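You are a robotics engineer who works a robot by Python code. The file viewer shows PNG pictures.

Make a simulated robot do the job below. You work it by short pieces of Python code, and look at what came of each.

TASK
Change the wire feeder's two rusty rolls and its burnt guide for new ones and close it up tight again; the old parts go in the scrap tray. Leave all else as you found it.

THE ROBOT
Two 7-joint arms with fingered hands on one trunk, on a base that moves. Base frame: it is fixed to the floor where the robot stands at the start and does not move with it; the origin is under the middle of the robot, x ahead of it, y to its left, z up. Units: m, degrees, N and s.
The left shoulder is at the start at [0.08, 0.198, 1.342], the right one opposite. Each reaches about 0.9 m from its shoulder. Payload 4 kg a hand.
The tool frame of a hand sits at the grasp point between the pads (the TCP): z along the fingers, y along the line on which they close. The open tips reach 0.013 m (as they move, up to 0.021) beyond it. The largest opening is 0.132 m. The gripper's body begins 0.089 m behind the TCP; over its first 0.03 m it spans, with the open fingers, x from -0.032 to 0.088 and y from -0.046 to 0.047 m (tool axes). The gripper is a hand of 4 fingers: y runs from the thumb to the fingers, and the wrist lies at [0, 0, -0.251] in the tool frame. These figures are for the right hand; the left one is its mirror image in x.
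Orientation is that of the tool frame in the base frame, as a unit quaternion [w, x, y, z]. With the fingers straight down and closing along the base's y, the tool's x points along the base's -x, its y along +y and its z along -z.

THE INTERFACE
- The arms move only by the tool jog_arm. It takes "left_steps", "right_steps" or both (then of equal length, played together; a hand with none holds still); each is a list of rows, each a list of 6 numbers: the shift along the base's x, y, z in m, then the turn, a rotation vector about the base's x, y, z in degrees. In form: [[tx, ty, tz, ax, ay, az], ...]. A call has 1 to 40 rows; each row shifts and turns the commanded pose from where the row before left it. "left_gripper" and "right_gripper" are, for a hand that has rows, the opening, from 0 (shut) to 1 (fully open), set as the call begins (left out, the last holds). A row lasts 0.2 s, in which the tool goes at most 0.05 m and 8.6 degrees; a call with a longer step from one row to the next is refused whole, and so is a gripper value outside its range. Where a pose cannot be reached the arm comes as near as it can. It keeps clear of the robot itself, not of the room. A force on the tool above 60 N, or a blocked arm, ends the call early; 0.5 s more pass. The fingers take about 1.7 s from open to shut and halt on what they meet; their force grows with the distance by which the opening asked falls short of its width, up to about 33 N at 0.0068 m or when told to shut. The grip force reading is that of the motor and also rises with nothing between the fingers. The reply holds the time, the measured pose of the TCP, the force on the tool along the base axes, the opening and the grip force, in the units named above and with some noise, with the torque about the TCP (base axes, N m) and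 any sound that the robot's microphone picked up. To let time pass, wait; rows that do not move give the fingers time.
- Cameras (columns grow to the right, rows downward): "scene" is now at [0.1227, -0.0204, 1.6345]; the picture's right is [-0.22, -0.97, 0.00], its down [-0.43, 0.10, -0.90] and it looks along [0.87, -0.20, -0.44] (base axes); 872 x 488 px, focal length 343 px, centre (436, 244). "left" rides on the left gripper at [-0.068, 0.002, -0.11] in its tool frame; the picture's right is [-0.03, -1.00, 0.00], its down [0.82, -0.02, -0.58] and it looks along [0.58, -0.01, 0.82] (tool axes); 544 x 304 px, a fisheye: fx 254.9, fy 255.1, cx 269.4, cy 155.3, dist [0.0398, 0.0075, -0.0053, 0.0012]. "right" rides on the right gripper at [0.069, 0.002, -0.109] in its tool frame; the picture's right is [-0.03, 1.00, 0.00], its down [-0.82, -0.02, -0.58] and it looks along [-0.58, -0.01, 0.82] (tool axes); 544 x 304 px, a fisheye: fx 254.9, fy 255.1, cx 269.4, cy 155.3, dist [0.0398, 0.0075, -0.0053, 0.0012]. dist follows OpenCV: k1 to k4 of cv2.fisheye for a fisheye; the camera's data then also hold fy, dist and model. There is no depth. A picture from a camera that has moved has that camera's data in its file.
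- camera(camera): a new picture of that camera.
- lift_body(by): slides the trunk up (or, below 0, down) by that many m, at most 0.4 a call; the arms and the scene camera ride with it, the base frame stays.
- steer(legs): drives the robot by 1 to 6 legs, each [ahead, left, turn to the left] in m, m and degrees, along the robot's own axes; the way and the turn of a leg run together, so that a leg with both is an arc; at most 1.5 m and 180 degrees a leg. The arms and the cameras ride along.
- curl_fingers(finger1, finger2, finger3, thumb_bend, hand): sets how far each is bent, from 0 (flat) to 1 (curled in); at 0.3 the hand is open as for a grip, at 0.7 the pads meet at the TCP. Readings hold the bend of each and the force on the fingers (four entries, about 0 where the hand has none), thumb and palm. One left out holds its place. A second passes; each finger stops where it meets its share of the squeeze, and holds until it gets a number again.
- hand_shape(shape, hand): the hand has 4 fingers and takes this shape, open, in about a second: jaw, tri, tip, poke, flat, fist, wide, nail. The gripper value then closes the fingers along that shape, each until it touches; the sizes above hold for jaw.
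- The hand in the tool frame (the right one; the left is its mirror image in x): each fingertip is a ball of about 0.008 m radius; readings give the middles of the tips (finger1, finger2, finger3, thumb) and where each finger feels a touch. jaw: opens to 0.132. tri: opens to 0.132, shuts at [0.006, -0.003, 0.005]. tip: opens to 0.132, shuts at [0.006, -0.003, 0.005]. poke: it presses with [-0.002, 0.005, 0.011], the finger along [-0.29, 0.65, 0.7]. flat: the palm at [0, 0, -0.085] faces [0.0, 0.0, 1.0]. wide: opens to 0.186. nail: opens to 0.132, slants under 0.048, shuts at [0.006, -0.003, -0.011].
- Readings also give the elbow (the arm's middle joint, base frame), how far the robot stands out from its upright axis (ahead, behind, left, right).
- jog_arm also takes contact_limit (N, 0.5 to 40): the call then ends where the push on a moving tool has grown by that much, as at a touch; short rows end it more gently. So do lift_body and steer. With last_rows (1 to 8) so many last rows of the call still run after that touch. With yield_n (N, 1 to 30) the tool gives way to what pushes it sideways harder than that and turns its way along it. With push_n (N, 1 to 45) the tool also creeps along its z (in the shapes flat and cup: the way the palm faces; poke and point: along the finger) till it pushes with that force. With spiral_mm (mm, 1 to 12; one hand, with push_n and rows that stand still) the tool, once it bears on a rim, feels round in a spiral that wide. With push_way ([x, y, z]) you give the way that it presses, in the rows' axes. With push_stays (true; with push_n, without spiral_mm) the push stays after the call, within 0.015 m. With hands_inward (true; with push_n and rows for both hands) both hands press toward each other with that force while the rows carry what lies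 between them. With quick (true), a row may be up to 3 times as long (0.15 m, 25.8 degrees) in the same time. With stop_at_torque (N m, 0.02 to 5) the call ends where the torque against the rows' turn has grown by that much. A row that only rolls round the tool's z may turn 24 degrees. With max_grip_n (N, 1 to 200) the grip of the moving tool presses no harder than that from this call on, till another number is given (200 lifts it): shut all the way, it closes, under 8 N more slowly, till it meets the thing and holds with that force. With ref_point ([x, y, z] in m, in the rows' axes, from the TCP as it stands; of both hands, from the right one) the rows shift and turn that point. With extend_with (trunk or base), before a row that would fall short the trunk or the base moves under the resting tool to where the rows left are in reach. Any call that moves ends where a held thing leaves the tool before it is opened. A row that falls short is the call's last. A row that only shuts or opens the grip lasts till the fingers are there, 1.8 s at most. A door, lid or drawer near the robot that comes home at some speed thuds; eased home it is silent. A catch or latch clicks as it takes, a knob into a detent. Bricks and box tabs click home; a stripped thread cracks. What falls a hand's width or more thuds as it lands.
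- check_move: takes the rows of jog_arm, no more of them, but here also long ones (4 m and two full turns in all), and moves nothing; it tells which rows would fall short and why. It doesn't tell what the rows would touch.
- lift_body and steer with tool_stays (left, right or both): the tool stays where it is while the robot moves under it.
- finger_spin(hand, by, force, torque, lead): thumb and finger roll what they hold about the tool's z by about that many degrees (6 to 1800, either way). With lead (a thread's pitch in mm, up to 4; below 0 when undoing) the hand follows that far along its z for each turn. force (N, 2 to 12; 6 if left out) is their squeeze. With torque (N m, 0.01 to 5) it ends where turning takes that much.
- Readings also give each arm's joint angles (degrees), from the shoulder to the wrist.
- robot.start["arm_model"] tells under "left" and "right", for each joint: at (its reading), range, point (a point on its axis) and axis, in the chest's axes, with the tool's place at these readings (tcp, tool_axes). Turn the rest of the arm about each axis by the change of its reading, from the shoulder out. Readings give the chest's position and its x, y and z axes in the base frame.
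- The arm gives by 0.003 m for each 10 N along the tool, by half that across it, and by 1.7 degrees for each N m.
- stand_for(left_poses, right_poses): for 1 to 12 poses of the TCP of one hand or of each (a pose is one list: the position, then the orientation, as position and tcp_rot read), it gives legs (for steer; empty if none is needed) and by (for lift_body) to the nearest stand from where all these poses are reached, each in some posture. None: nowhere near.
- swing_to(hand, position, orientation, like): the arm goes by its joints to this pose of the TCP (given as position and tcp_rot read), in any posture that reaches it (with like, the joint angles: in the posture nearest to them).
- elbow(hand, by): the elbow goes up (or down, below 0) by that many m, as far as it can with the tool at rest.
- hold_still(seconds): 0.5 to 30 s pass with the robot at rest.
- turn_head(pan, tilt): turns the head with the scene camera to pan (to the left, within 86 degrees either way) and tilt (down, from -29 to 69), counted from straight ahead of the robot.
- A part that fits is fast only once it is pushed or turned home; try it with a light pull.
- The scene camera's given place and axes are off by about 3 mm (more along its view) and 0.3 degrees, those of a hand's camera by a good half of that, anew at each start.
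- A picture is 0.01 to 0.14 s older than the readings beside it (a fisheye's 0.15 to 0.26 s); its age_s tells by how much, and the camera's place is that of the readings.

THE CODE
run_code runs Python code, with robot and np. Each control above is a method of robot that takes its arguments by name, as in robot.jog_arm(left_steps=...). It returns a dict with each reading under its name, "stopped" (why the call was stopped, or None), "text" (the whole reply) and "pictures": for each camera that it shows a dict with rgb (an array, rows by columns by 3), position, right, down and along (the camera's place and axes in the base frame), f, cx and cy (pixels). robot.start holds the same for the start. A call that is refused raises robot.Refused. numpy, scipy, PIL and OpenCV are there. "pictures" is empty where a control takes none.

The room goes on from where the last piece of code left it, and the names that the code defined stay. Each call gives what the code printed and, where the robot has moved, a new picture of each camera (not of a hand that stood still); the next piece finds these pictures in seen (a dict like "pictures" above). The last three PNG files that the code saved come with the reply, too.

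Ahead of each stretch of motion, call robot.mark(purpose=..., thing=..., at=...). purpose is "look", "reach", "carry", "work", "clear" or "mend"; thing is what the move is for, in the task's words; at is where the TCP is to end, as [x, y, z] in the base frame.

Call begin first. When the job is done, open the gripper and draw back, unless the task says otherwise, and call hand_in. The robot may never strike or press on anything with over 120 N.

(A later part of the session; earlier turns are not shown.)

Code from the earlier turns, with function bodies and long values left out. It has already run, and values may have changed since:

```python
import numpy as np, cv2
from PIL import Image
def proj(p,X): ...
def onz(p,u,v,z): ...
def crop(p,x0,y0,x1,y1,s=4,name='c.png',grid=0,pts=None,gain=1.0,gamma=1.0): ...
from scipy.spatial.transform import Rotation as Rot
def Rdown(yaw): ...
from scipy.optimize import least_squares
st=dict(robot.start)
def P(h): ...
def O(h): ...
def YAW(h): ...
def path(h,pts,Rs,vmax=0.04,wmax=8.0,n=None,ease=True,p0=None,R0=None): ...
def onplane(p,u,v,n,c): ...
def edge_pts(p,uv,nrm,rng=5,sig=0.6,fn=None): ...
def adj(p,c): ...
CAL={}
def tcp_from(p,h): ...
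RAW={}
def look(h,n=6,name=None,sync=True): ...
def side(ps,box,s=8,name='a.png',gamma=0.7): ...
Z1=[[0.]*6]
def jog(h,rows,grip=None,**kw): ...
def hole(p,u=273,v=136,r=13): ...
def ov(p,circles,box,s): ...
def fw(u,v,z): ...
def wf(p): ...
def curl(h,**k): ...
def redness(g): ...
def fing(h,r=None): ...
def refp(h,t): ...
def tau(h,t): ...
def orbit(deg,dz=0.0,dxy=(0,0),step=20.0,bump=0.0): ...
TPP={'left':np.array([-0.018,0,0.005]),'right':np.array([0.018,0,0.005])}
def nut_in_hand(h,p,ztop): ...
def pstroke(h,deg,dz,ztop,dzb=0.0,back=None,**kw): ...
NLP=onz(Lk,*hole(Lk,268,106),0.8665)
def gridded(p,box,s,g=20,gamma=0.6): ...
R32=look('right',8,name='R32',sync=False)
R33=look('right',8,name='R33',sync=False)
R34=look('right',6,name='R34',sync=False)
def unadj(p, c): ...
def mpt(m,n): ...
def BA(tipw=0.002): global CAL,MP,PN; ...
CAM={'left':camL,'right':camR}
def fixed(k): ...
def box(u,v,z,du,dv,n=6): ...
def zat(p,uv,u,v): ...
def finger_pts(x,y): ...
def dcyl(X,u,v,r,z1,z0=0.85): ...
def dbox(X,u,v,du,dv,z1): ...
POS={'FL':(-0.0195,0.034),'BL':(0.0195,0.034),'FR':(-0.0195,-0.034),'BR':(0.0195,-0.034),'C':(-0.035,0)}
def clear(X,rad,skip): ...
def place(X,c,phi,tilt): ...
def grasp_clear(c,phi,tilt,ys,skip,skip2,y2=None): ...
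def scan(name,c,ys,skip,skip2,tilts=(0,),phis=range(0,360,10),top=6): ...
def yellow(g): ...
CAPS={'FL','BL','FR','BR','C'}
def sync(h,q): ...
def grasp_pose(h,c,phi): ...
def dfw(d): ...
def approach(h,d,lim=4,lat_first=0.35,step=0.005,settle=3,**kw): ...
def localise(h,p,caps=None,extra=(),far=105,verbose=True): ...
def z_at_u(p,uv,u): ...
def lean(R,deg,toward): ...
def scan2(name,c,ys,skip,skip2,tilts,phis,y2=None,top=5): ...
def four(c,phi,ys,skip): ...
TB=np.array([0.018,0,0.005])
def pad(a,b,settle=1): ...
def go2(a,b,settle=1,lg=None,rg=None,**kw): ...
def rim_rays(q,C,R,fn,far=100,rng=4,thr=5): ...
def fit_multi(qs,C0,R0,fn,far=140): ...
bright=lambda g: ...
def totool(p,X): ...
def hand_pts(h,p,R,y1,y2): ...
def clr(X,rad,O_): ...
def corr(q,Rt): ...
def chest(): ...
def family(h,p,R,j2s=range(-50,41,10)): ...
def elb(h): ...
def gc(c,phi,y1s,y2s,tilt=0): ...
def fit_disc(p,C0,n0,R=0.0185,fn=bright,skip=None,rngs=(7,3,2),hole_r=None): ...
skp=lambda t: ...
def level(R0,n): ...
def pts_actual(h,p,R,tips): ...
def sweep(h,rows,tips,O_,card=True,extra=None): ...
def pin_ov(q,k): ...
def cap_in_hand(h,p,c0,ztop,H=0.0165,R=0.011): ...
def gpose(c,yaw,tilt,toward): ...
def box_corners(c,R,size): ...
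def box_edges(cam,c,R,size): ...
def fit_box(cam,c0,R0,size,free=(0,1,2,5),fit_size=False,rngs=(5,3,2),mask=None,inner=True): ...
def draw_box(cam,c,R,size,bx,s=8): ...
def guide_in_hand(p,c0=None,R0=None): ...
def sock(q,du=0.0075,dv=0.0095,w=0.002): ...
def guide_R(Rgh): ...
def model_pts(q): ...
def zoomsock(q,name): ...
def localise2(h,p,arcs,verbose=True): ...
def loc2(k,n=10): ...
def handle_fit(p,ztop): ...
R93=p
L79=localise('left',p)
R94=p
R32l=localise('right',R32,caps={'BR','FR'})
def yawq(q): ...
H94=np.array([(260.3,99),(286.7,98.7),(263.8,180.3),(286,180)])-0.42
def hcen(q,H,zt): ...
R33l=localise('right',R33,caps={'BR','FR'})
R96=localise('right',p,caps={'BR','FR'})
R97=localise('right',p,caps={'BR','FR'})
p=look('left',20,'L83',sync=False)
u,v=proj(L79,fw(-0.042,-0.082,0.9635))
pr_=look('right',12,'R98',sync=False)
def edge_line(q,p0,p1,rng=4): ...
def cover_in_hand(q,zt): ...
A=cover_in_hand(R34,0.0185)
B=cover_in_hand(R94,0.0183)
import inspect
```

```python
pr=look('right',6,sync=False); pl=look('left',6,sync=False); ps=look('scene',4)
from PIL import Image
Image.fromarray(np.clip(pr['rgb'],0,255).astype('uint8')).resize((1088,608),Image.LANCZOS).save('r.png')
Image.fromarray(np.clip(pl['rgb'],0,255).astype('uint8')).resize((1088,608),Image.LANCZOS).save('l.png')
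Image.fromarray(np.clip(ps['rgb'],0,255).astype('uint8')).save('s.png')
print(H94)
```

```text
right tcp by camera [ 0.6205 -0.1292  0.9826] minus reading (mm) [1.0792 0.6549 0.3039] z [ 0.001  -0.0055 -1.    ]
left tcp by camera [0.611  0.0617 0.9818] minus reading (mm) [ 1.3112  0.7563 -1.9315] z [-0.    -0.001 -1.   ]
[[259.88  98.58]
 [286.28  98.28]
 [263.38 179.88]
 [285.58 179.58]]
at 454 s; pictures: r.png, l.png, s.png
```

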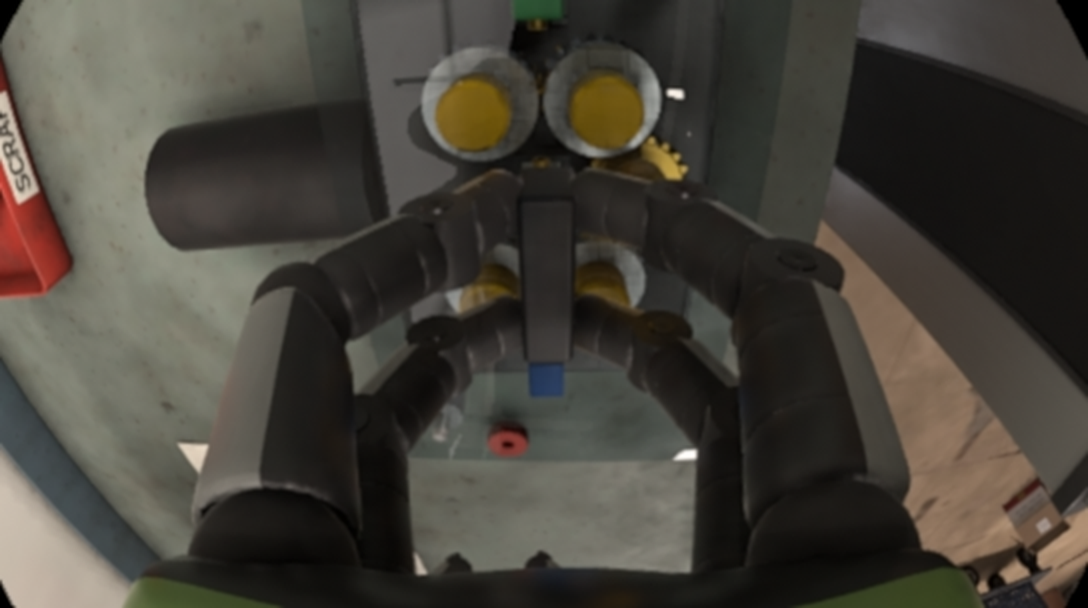

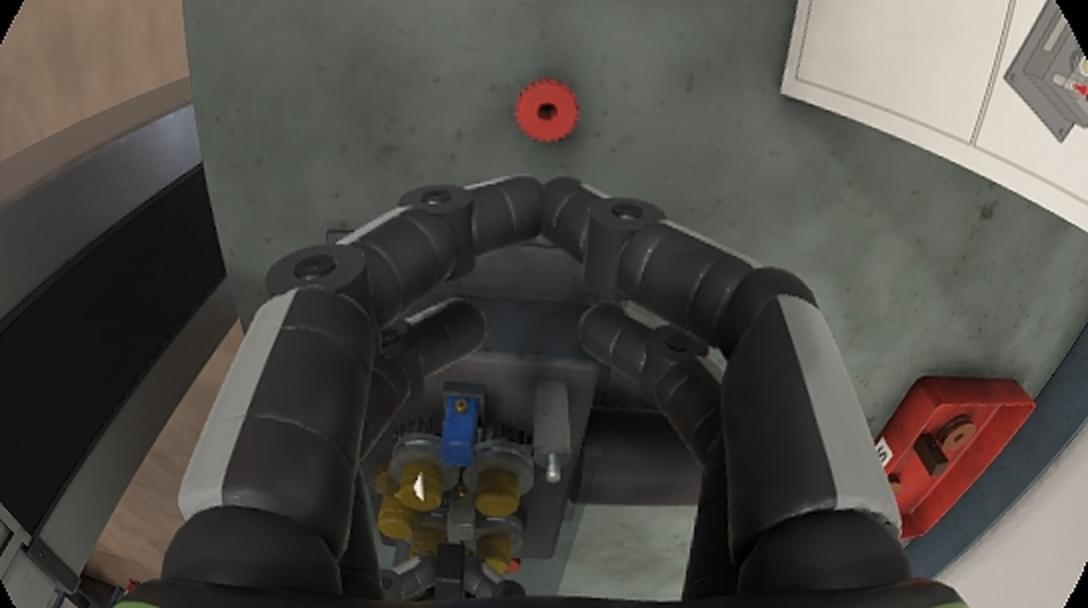

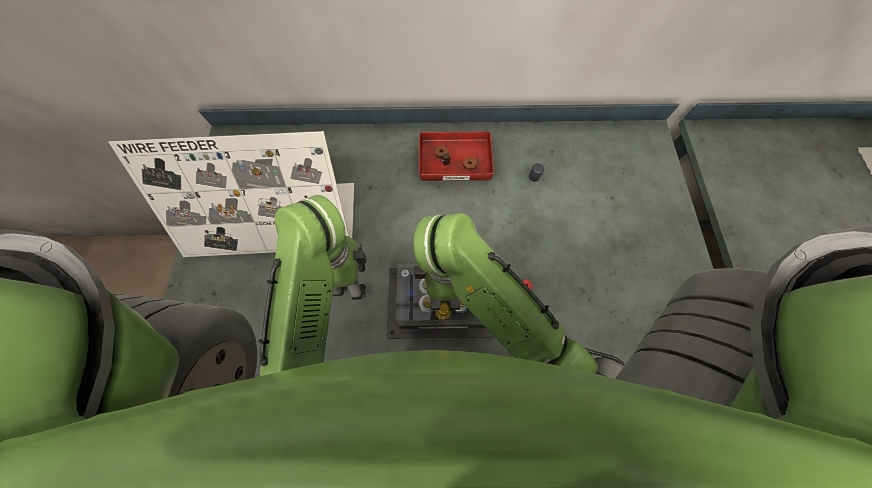

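```python
robot.mark(purpose='carry',thing='cover',at=[float(x) for x in fw(0,-0.0012,0.975)])
d=dfw([0.0009,0.0,0]) if True else None
print(d)
rows=[[float(d[0])*0.5,float(d[1])*0.5,0.0005,0,0,0.16],[float(d[0])*0.5,float(d[1])*0.5,0.0002,0,0,0.16]]+Z1+[[0,0,-0.0016,0,0,0]]*3+Z1*3
r=jog('right',rows,contact_limit=5)
p=look('right',6,sync=False); q=localise('right',p,caps={'BR','FR'}); print(hcen(q,H94,-0.0037), yawq(q))
crop(p,150,0,400,304,3,'r.png')
```

```text
[0.0009 0.0002 0.    ]
t 455.9 p [0.6214, -0.1289, 0.9804] F [1.39, -1.37, 4.27] T [-0.21, 0.05, 0.01] w 0.0115 gf 29.9 j7 -11.7 ['stops so far: 2', "stopped in row 8 (right hand): the force on the tool changed by as much as was asked; the commanded pose now lies on the row's line, as far along as the tool got"]
right tcp by camera [ 0.6213 -0.1277  0.9809] minus reading (mm) [-0.1361  1.2393  0.5095] z [ 0.0009 -0.0129 -0.9999]
  localised: n 106 median px 0.30 shift mm [-0.4 -0.8  0.8] tcp (u,v,z) [-0.0003 -0.0005  0.9817] tilt [ 0.0003 -0.0134 -0.9999]
(array([-0.0009,  0.0007,  0.9854]), -0.2143895208508997, 0.04793116496167585, array([-0.0011,  0.0006, -0.0037])) 101.03569075967403
at 456 s; pictures: scene, r.png
```

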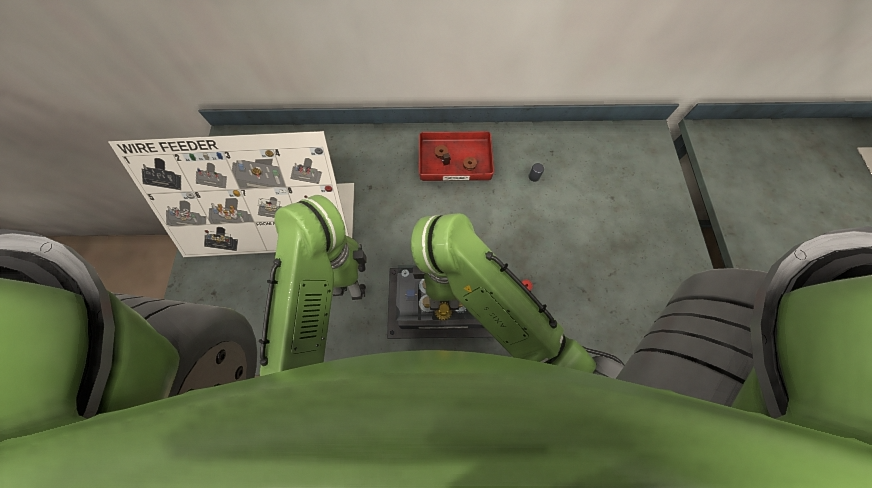

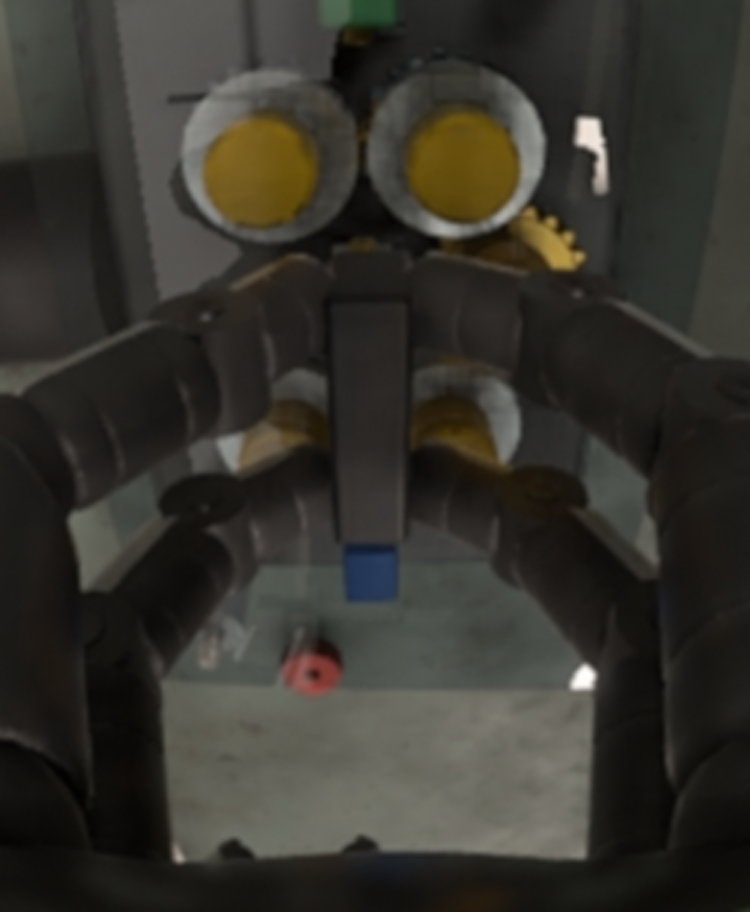

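```python
pl2=look('left',10,sync=False); ps2=look('scene',8)
side([pl,pl2],(170,160,330,304),4,'a.png',0.6)
crop(ps2,380,255,520,350,8,'b.png',gamma=0.7,pts=[proj(ps2,fw(-0.0424,-0.0824,0.9635)),proj(ps2,fw(0.042,0.0817,0.9635))])
print(cover_in_hand(q,0.0185)[:6]); 
print(st['right_fingertips'],st['right_finger forces'])
```

```text
left tcp by camera [0.611  0.0617 0.9819] minus reading (mm) [ 1.3112  0.7563 -1.8315] z [-0.    -0.001 -1.   ]
(0.0027181964993652726, -0.003688698892133332, 3.4139786334105215, 0.05774668026092448, 0.19559524149005, [5, 23, 45])
[[0.0175, 0.011, 0.0036], [-0.018, 0.0114, 0.0042], [-0.0174, -0.0117, 0.0046], [0.0176, -0.0107, 0.0036]] [28.4, 26.9, 26.2, 0.0, 29.0, 0.0]
at 456 s; pictures: a.png, b.png
```

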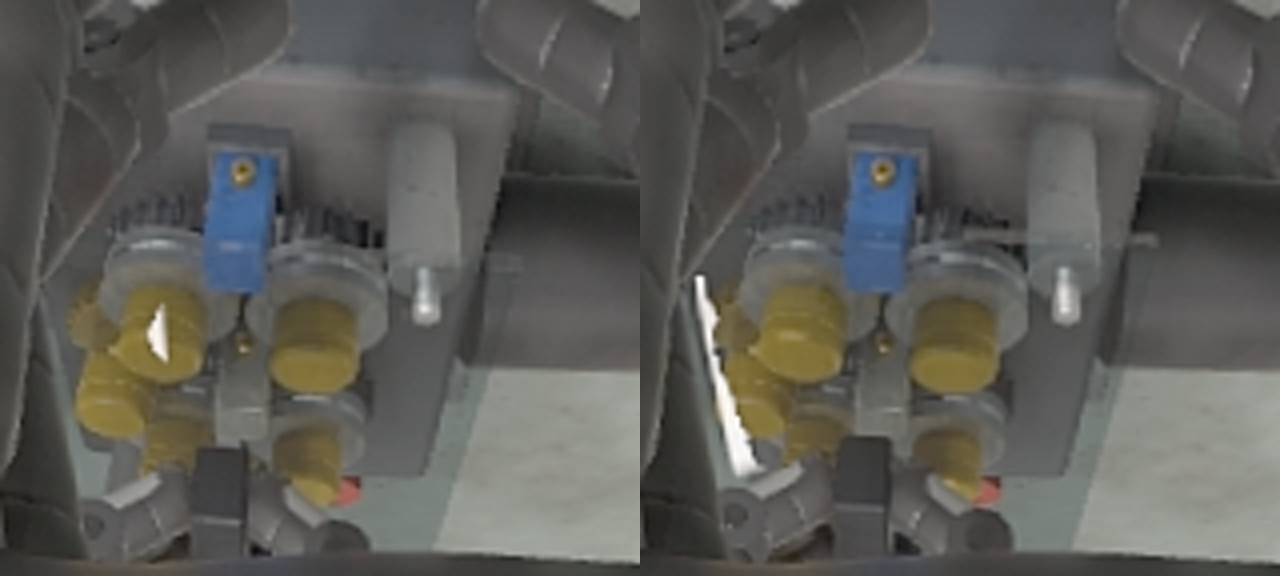

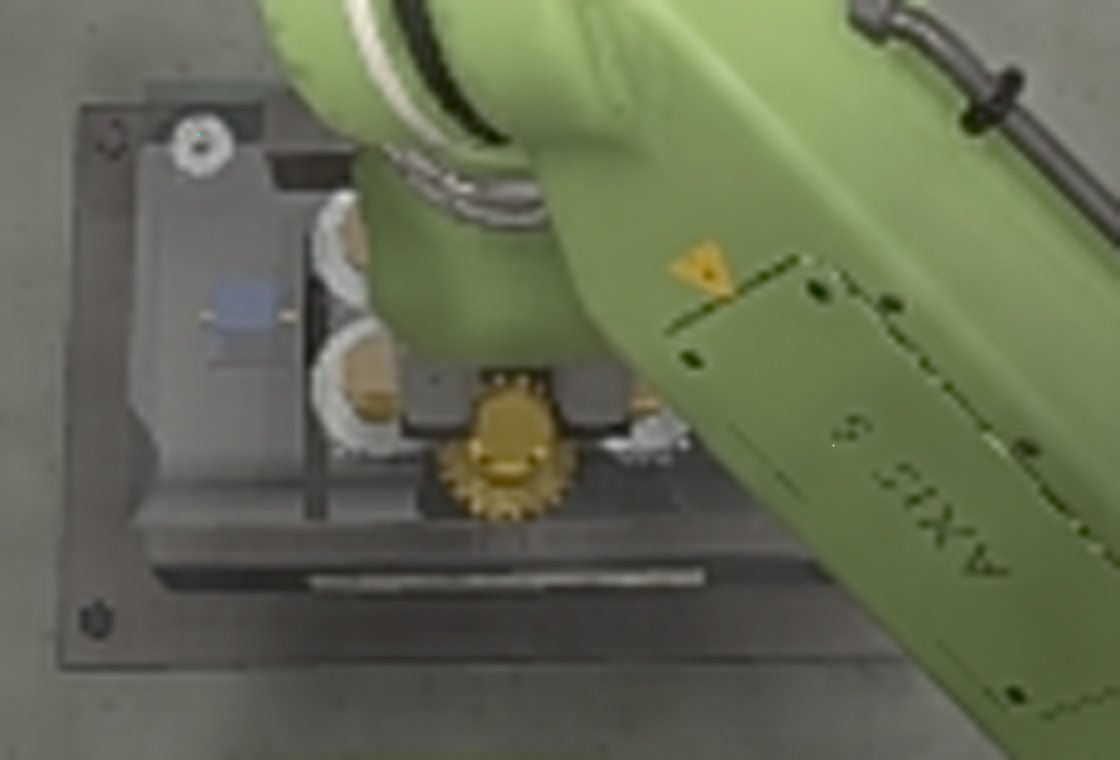

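```python
print([k for k in RAW.keys()][-25:])
p=look('right',16,sync=False,name='R98'); q=localise('right',p,caps={'BR','FR'})
im=p['rgb'].astype(float)
a=np.clip((im-30)/(130-30),0,1)*255
a=cv2.resize(a[0:260,120:430].astype(np.uint8),None,fx=4,fy=4,interpolation=cv2.INTER_CUBIC)
Image.fromarray(a).save('a.png')
for nm in ('R32',):
    h_,p_=RAW[nm]; im=p_['rgb'].astype(float)
    a=np.clip((im-30)/(130-30),0,1)*255
    Image.fromarray(cv2.resize(a[0:260,120:430].astype(np.uint8),None,fx=4,fy=4,interpolation=cv2.INTER_CUBIC)).save('b.png')
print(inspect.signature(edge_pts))
```

```text
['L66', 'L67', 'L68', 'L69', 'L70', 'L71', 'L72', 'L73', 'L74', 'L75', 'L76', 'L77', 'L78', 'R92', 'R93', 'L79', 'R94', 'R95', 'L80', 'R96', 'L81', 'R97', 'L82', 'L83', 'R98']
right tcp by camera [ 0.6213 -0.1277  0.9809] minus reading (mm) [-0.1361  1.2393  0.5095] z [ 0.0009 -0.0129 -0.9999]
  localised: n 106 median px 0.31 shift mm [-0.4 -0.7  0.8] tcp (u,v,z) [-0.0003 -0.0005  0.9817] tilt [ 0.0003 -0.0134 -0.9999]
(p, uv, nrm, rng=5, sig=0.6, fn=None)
at 456 s; pictures: a.png, b.png
```

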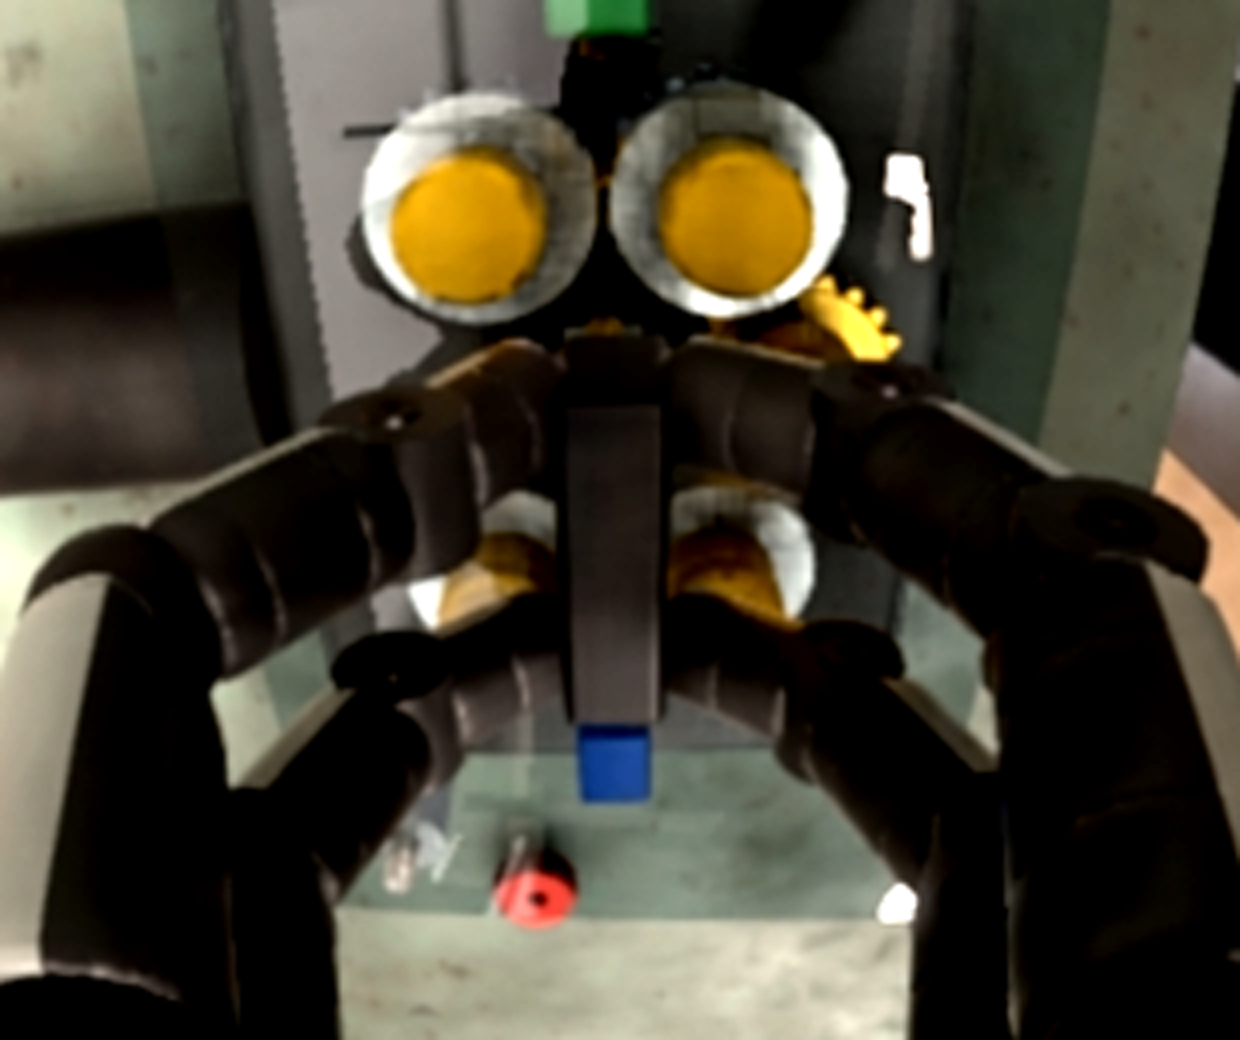

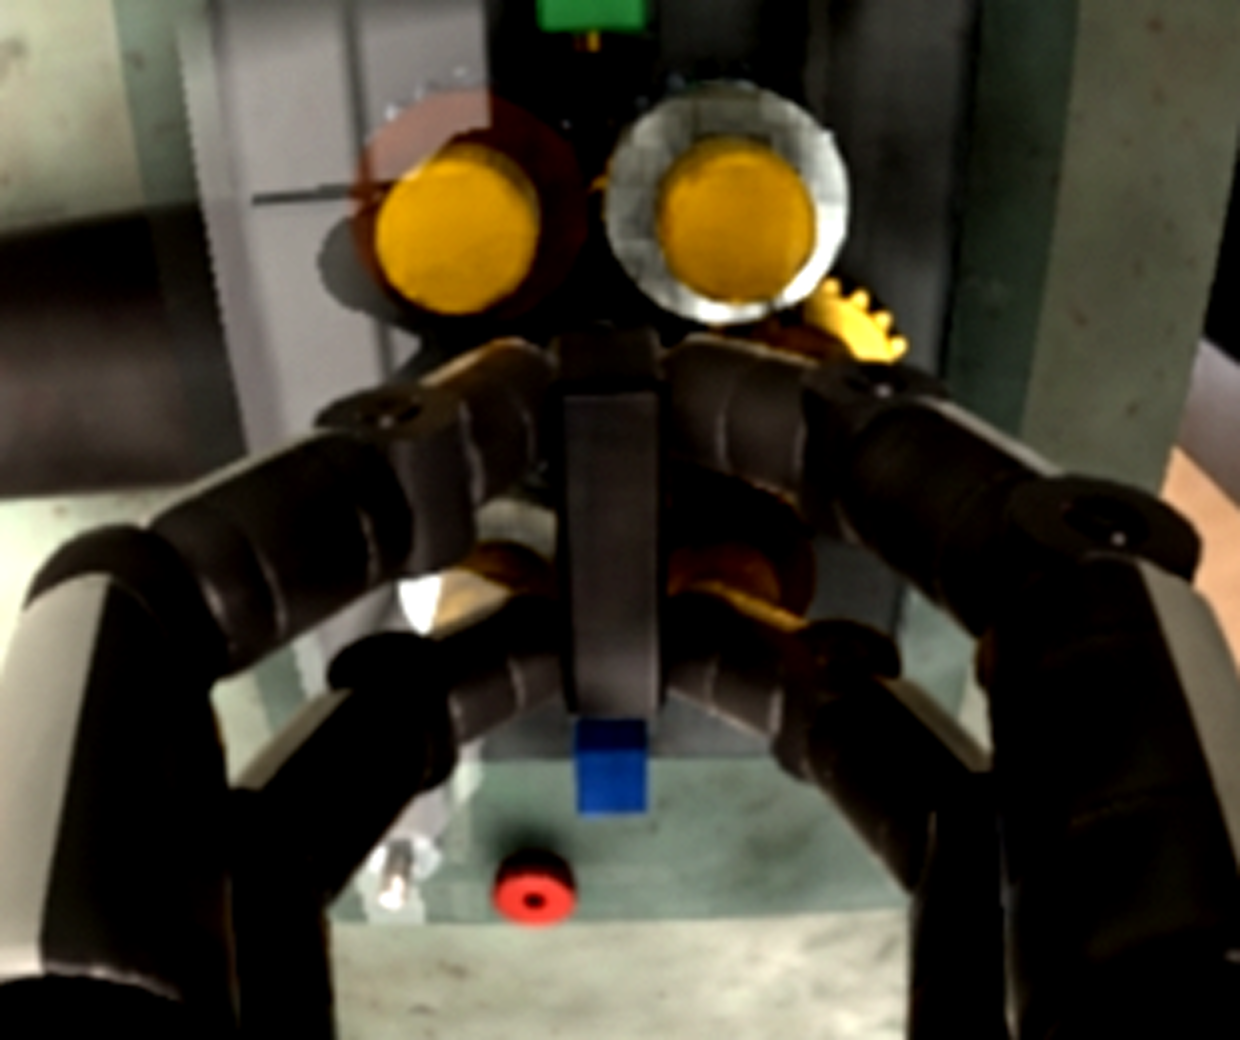

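```python
def side_edges(q,z,vs=np.linspace(-0.064,-0.035,30)):
    out=[]
    for sg in (1,-1):
        u0=sg*0.058
        for rng in (7,3):
            X=np.array([fw(u0,v,z(u0,v)) for v in vs]); uv=proj(q,X); n=proj(q,X+1e-4*sg*dfw([1,0,0]))-uv; n/=np.linalg.norm(n,axis=1)[:,None]
            e,s=edge_pts(q,uv,n,rng,sig=0.9,fn=lambda g:g.sum(-1)/3); ok=(s>1.0)&(e[:,1]>2)
            W=np.array([wf(onz(q,*a,zz)) for a,zz in zip(e[ok],X[ok,2])]); u0=np.median(W[:,0])
        out.append((u0,ok.sum(),np.degrees(np.polyfit(W[:,1],W[:,0],1)[0])))
    return out,(out[0][0]+out[1][0])/2,out[0][0]-out[1][0]
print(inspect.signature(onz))
def reloc(nm,caps):
    h,p=RAW[nm]; t,R=tcp_from(p,h); q=adj(p,CAL[h]); q['tcp']=t; q['R']=R; return localise(h,q,caps=caps)
q32=reloc('R32',{'FR'}); print(side_edges(q32,lambda u,v:0.957))
q32=reloc('R32',{'FR','BR'}); print(side_edges(q32,lambda u,v:0.957))
q97=reloc('R97',{'FR','BR'}); print(side_edges(q97,lambda u,v:0.966))
print(side_edges(q,lambda u,v:0.9635-0.045*v))
```

```text
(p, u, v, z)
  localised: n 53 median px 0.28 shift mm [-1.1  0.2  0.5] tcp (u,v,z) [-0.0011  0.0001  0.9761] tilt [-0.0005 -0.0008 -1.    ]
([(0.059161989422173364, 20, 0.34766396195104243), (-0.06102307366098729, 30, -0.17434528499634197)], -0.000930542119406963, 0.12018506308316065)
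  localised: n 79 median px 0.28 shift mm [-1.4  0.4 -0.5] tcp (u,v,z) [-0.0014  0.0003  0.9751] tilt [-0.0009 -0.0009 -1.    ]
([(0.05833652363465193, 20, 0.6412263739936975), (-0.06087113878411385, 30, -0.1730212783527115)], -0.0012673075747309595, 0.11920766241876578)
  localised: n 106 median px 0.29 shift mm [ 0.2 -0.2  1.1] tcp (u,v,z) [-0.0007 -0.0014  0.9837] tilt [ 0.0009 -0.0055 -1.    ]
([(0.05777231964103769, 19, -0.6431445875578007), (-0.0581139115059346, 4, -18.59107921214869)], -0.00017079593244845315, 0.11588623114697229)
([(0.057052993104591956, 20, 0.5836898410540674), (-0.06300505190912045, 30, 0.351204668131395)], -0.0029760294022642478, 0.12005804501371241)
at 456 s; pictures: none, as the robot has not moved
```

```python
d=dfw([0.0017,-0.0007,0])
rows=[[0,0,0.0012,0,0,0]]+[[float(d[0])/3,float(d[1])/3,0.0001,0,0,1.3/3]]*3+Z1*2
r=jog('right',rows)
p=look('right',12,sync=False,name='R99'); q=localise('right',p,caps={'BR','FR'}); print(yawq(q)); print(side_edges(q,lambda u,v:0.9640-0.045*v))
crop(p,120,0,430,260,4,'r.png',gamma=0.8)
```

```text
t 457.4 p [0.6225, -0.1292, 0.9828] F [-1.8, -0.11, -1.04] T [0.0, 0.01, -0.11] w 0.0118 gf 29.8 j7 -13.2 ['stops so far: 2']
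right tcp by camera [ 0.6236 -0.1276  0.9823] minus reading (mm) [ 1.0729  1.6409 -0.4954] z [ 0.0008 -0.0071 -1.    ]
  localised: n 105 median px 0.41 shift mm [-0.7 -1.4  0.7] tcp (u,v,z) [ 0.0016 -0.0014  0.983 ] tilt [ 0.    -0.008 -1.   ]
102.22644236774109
([(0.0598808114865472, 19, 0.95030949321115), (-0.0595015424338039, 30, -1.025380728642106)], 0.00018963452637164868, 0.1193823539203511)
at 457 s; pictures: scene, r.png
```

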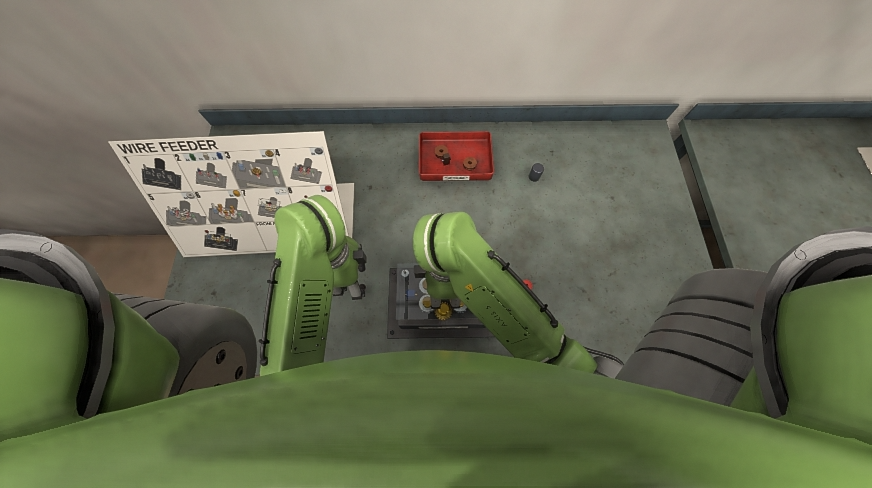

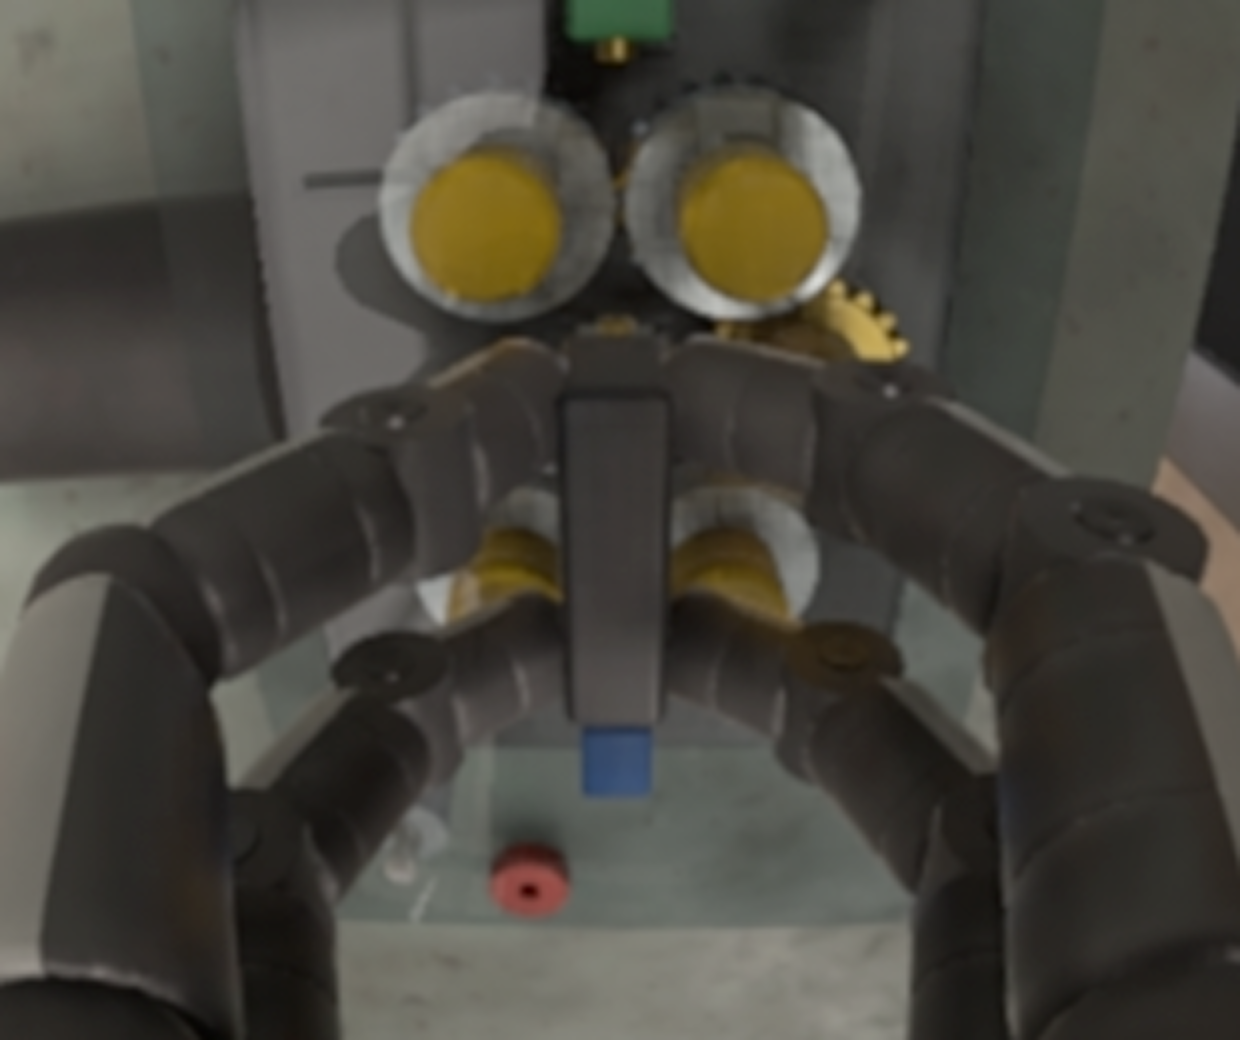

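```python
d=dfw([-0.0005,0.0003,0])
rows=[[float(d[0]),float(d[1]),-0.0015,0,0,-0.3]]+[[0,0,-0.002,0,0,0]]*4+Z1*2
r=jog('right',rows,contact_limit=5)
p=look('right',12,sync=False,name='R100'); q=localise('right',p,caps={'BR','FR'}); print(yawq(q)); print(side_edges(q,lambda u,v:0.957))
pl3=look('left',8,sync=False)
side([pl2,pl3],(170,160,330,304),4,'a.png',0.6)
crop(p,120,0,430,260,4,'r.png',gamma=0.8)
```

```text
t 459.6 p [0.621, -0.1296, 0.9732] F [-0.93, 0.23, 2.54] T [0.04, -0.05, -0.05] w 0.0119 gf 30.2 j7 -11.5 ['stops so far: 2', "stopped in row 7 (right hand): the force on the tool changed by as much as was asked; the commanded pose now lies on the row's line, as far along as the tool got"]
right tcp by camera [ 0.6216 -0.1288  0.9739] minus reading (mm) [0.5651 0.7635 0.6682] z [ 0.0034 -0.0041 -1.    ]
  localised: n 102 median px 0.34 shift mm [ 0.9 -0.7  1. ] tcp (u,v,z) [ 0.0011 -0.0019  0.9748] tilt [ 0.0038 -0.0045 -1.    ]
102.18785545762368
([(0.06057832268029299, 19, -0.1680551114303055), (-0.059490560566702336, 30, -0.3214195535892346)], 0.0005438810567953284, 0.12006888324699533)
left tcp by camera [0.6109 0.0617 0.9819] minus reading (mm) [ 1.2165  1.1579 -0.9315] z [ 0.    -0.001 -1.   ]
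at 460 s; pictures: scene, right, a.png, r.png
```

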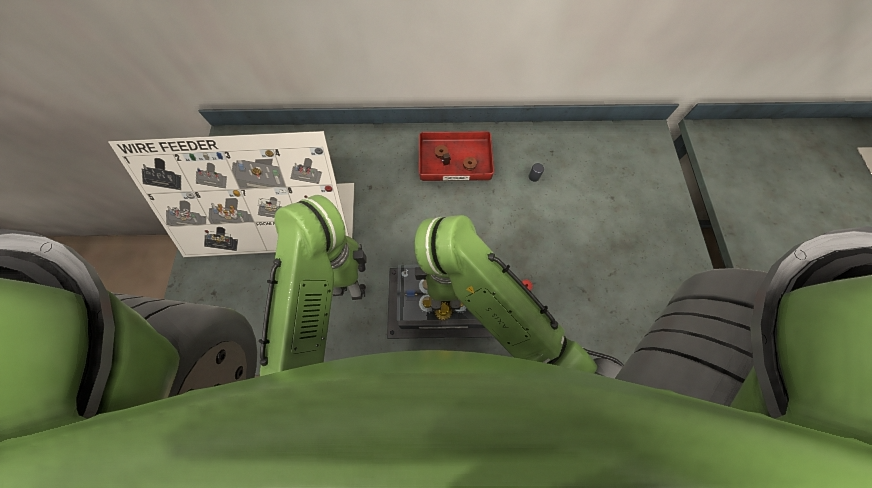

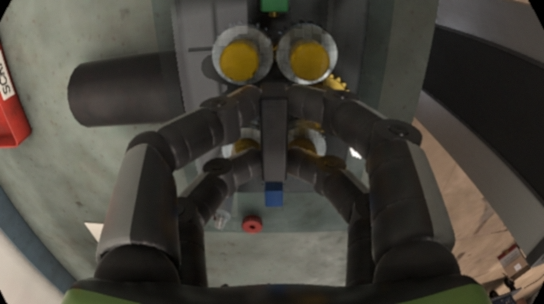

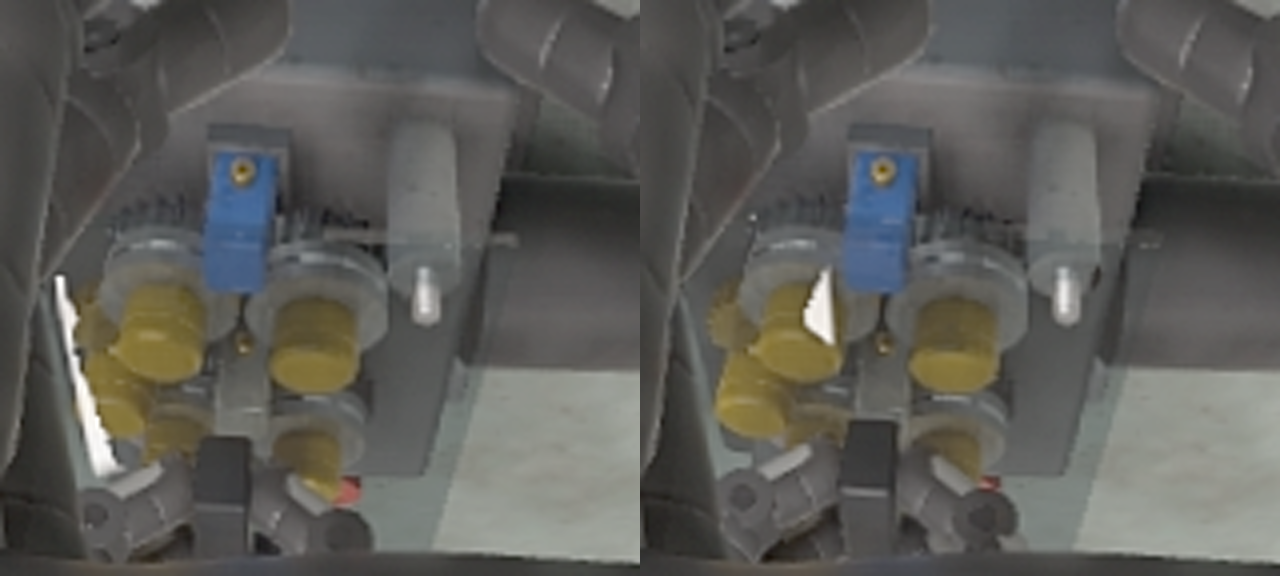

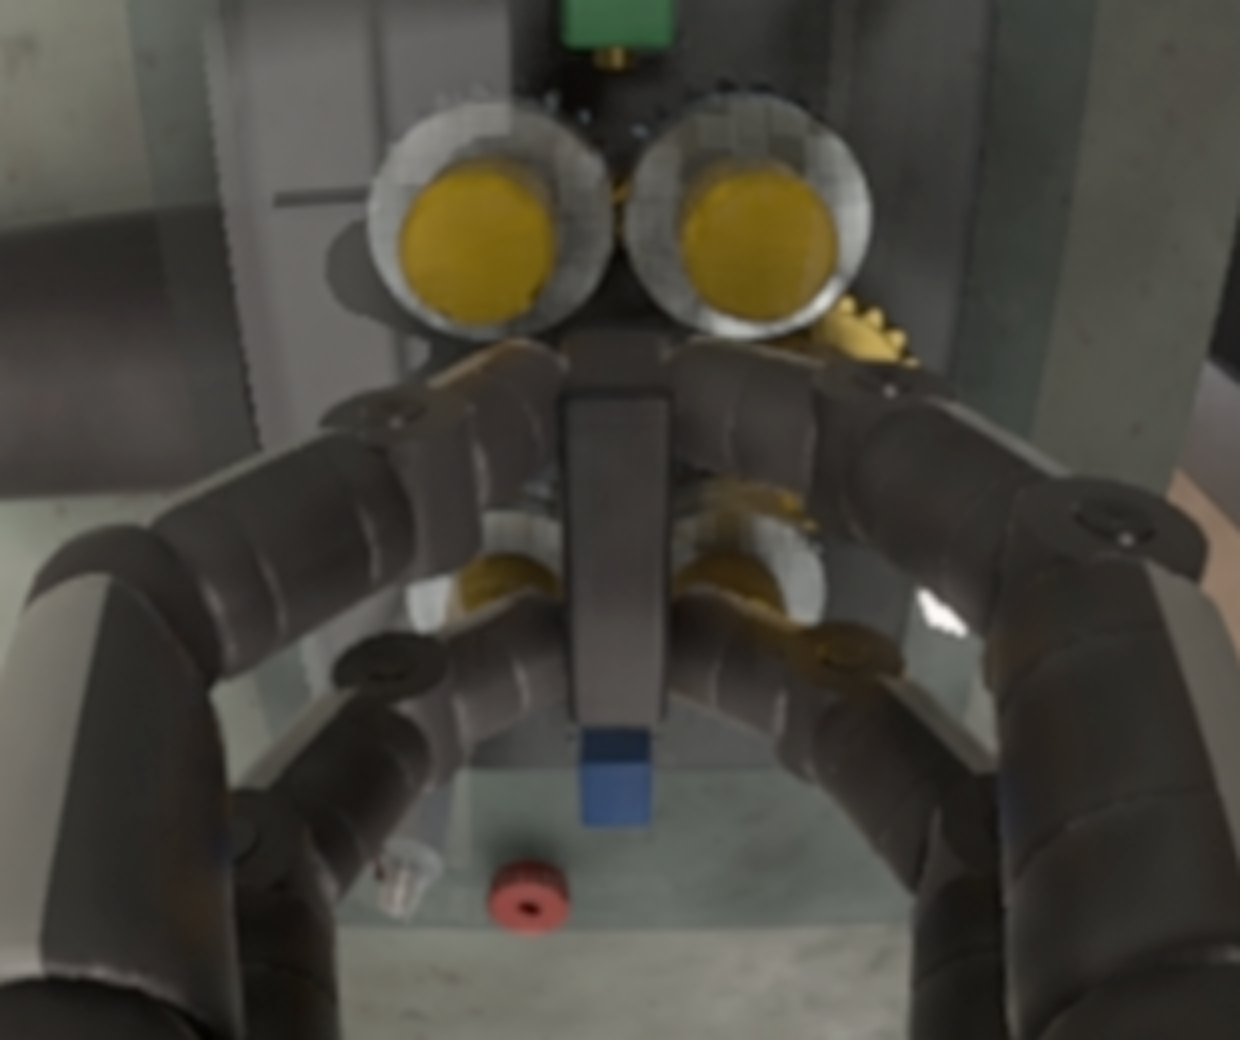

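```python
print(TPP,TB,st['left_shape'],st['right_shape'],POS,CAPS)
uv=hole(pl3,273,55); X=onz(pl3,*uv,0.865); print(uv,X,wf(X),NLP)
elb('left');elb('right')
```

```text
{'left': array([-0.018,  0.   ,  0.005]), 'right': array([0.018, 0.   , 0.005])} [0.018 0.    0.005] fingers tip {'FL': (-0.0195, 0.034), 'BL': (0.0195, 0.034), 'FR': (-0.0195, -0.034), 'BR': (0.0195, -0.034), 'C': (-0.035, 0)} {'BL', 'FR', 'FL', 'C', 'BR'}
(273.21492619671676, 55.130914608911574) [0.6099 0.0783 0.865 ] [0.0282 0.2046 0.865 ] [0.6078 0.0769 0.8665]
   q [-7.4, -57.2, 57.9, 108.7, 125.3, 141.0, -42.5] link end [-0.062  0.216 -0.091] elbow [-0.024  0.211 -0.258] chest z 1.4249
   q [-46.3, -46.7, 59.7, 97.0, 123.9, 142.5, -11.5] link end [-0.007 -0.286 -0.115] elbow [ 0.044 -0.233 -0.27 ] chest z 1.4249
at 460 s; pictures: none, as the robot has not moved
```

```python
NL=np.array([0.6095,0.0780,0.865]); NR=np.array([0.6913,-0.320,0.865])
RL=Rdown(105); RR_=Rdown(101)
tl=NL-RL.apply(TPP['left']); tl[2]=0.895
tr=NR-RR_.apply(TPP['right']); tr[2]=0.905
pr0=wf(P('right'))
b=Z1*2+path('right',[fw(pr0[0],pr0[1]-0.001,0.988),fw(0.004,-0.03,1.006),fw(0.02,-0.13,1.000),fw(wf(tr)[0],-0.176,0.96),tr],[O('right')]+[RR_]*4,vmax=0.02)
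a=path('left',[tl],[RL],vmax=0.012)
a=Z1*(len(b)-len(a))+a
print(len(a),len(b),wf(tl),wf(tr))
X=P('right')+np.cumsum(np.array(b)[:,:3],0); print(np.array([wf(x) for x in X]))
print(robot.check_move(left_steps=a,right_steps=b)['text'])
```

```text
18 18 [0.029  0.1864 0.895 ] [ 0.0324 -0.1839  0.905 ]
[[-0.0004 -0.0017  0.9732]
 [-0.0004 -0.0017  0.9732]
 [-0.0004 -0.0019  0.9804]
 [-0.0001 -0.0051  0.993 ]
 [ 0.0027 -0.0224  1.0045]
 [ 0.0056 -0.0401  1.0059]
 [ 0.0083 -0.0587  1.0055]
 [ 0.0111 -0.0782  1.0046]
 [ 0.0141 -0.0976  1.0033]
 [ 0.0172 -0.116   1.0017]
 [ 0.0206 -0.1325  0.9995]
 [ 0.0251 -0.1493  0.9917]
 [ 0.0298 -0.1649  0.978 ]
 [ 0.0324 -0.1751  0.9626]
 [ 0.0325 -0.1794  0.9469]
 [ 0.0325 -0.1825  0.9286]
 [ 0.0324 -0.1838  0.9124]
 [ 0.0324 -0.1839  0.905 ]]
every row is in reach
left fingertips at the last pose, as now bent (base frame): [[0.606, 0.077, 0.891], [0.598, 0.037, 0.89], [0.639, 0.048, 0.89], [0.615, 0.079, 0.891]]
right fingertips at the last pose, as now bent (base frame): [[0.682, -0.323, 0.901], [0.675, -0.288, 0.901], [0.697, -0.283, 0.901], [0.704, -0.319, 0.901]]
at 460 s; pictures: scene
```

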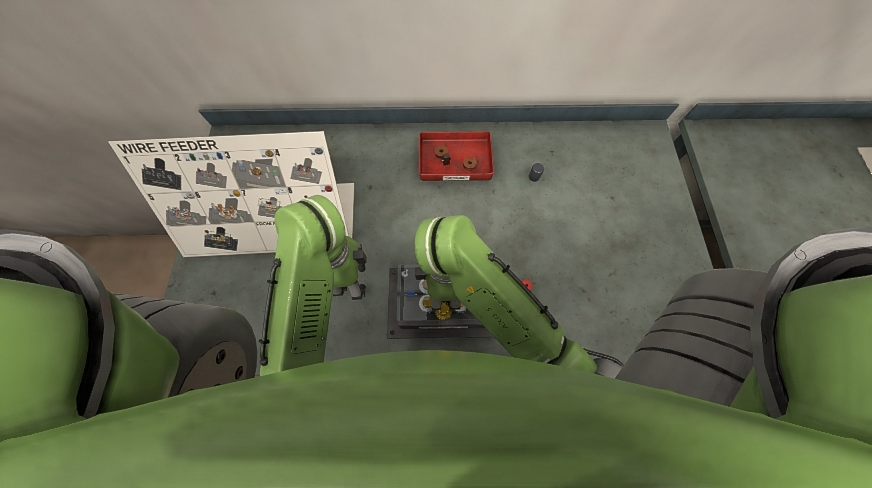

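```python
robot.mark(purpose='reach',thing='cover nuts',at=[float(x) for x in tr])
r=go2(a,b,settle=3,lg=0.34,rg=0.34)
elb('left');elb('right'); fing('left',r); fing('right',r)
pl=look('left',6,sync=False,name='L90'); pr=look('right',6,sync=False,name='R101')
Image.fromarray(np.hstack([pl['rgb'],pr['rgb']]).astype('uint8')).resize((1632,456),Image.LANCZOS).save('a.png')
ps=look('scene',6); crop(ps,370,250,550,350,7,'b.png',gamma=0.7)
```

```text
t 465.7 p [0.6161, 0.0619, 0.8944] F [-0.01, 0.16, -0.18] T [-0.03, -0.03, -0.02] w 0.046 gf 0.1 j7 -29.5 ['stops so far: 2']
t 465.7 p [0.6879, -0.3031, 0.9048] F [0.03, 0.06, -0.08] T [-0.04, -0.01, -0.04] w 0.0466 gf 0.1 j7 -43.7 ['stops so far: 2']
   q [-7.6, -48.8, 43.9, 103.1, 138.1, 121.7, -29.5] link end [-0.048  0.214 -0.111] elbow [-0.026  0.211 -0.281] chest z 1.4184
   q [0.7, -51.1, 49.3, 100.8, 137.6, 122.7, -43.7] link end [-0.053 -0.196 -0.105] elbow [-0.022 -0.196 -0.274] chest z 1.4184
    [[-0.0175, 0.0312, 0.0048], [0.0179, 0.03, 0.0049], [0.0181, -0.0299, 0.0049], [-0.0182, -0.0307, 0.0051]] [0.0, 0.0, 0.1, 0.0, 0.0, 0.1] []
    [[0.0172, 0.031, 0.0054], [-0.0181, 0.0317, 0.0053], [-0.0175, -0.0302, 0.0049], [0.0179, -0.0296, 0.0053]] [0.1, 0.0, 0.0, 0.0, 0.0, 0.1] []
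left tcp by camera [0.6163 0.06   0.8927] minus reading (mm) [ 0.2285 -1.8598 -1.7188] z [ 0.0012 -0.0009 -1.    ]
right tcp by camera [ 0.6888 -0.3023  0.9033] minus reading (mm) [ 0.8607  0.816  -1.4887] z [ 0.0021 -0.0008 -1.    ]
at 466 s; pictures: scene, right, left, a.png, b.png
```

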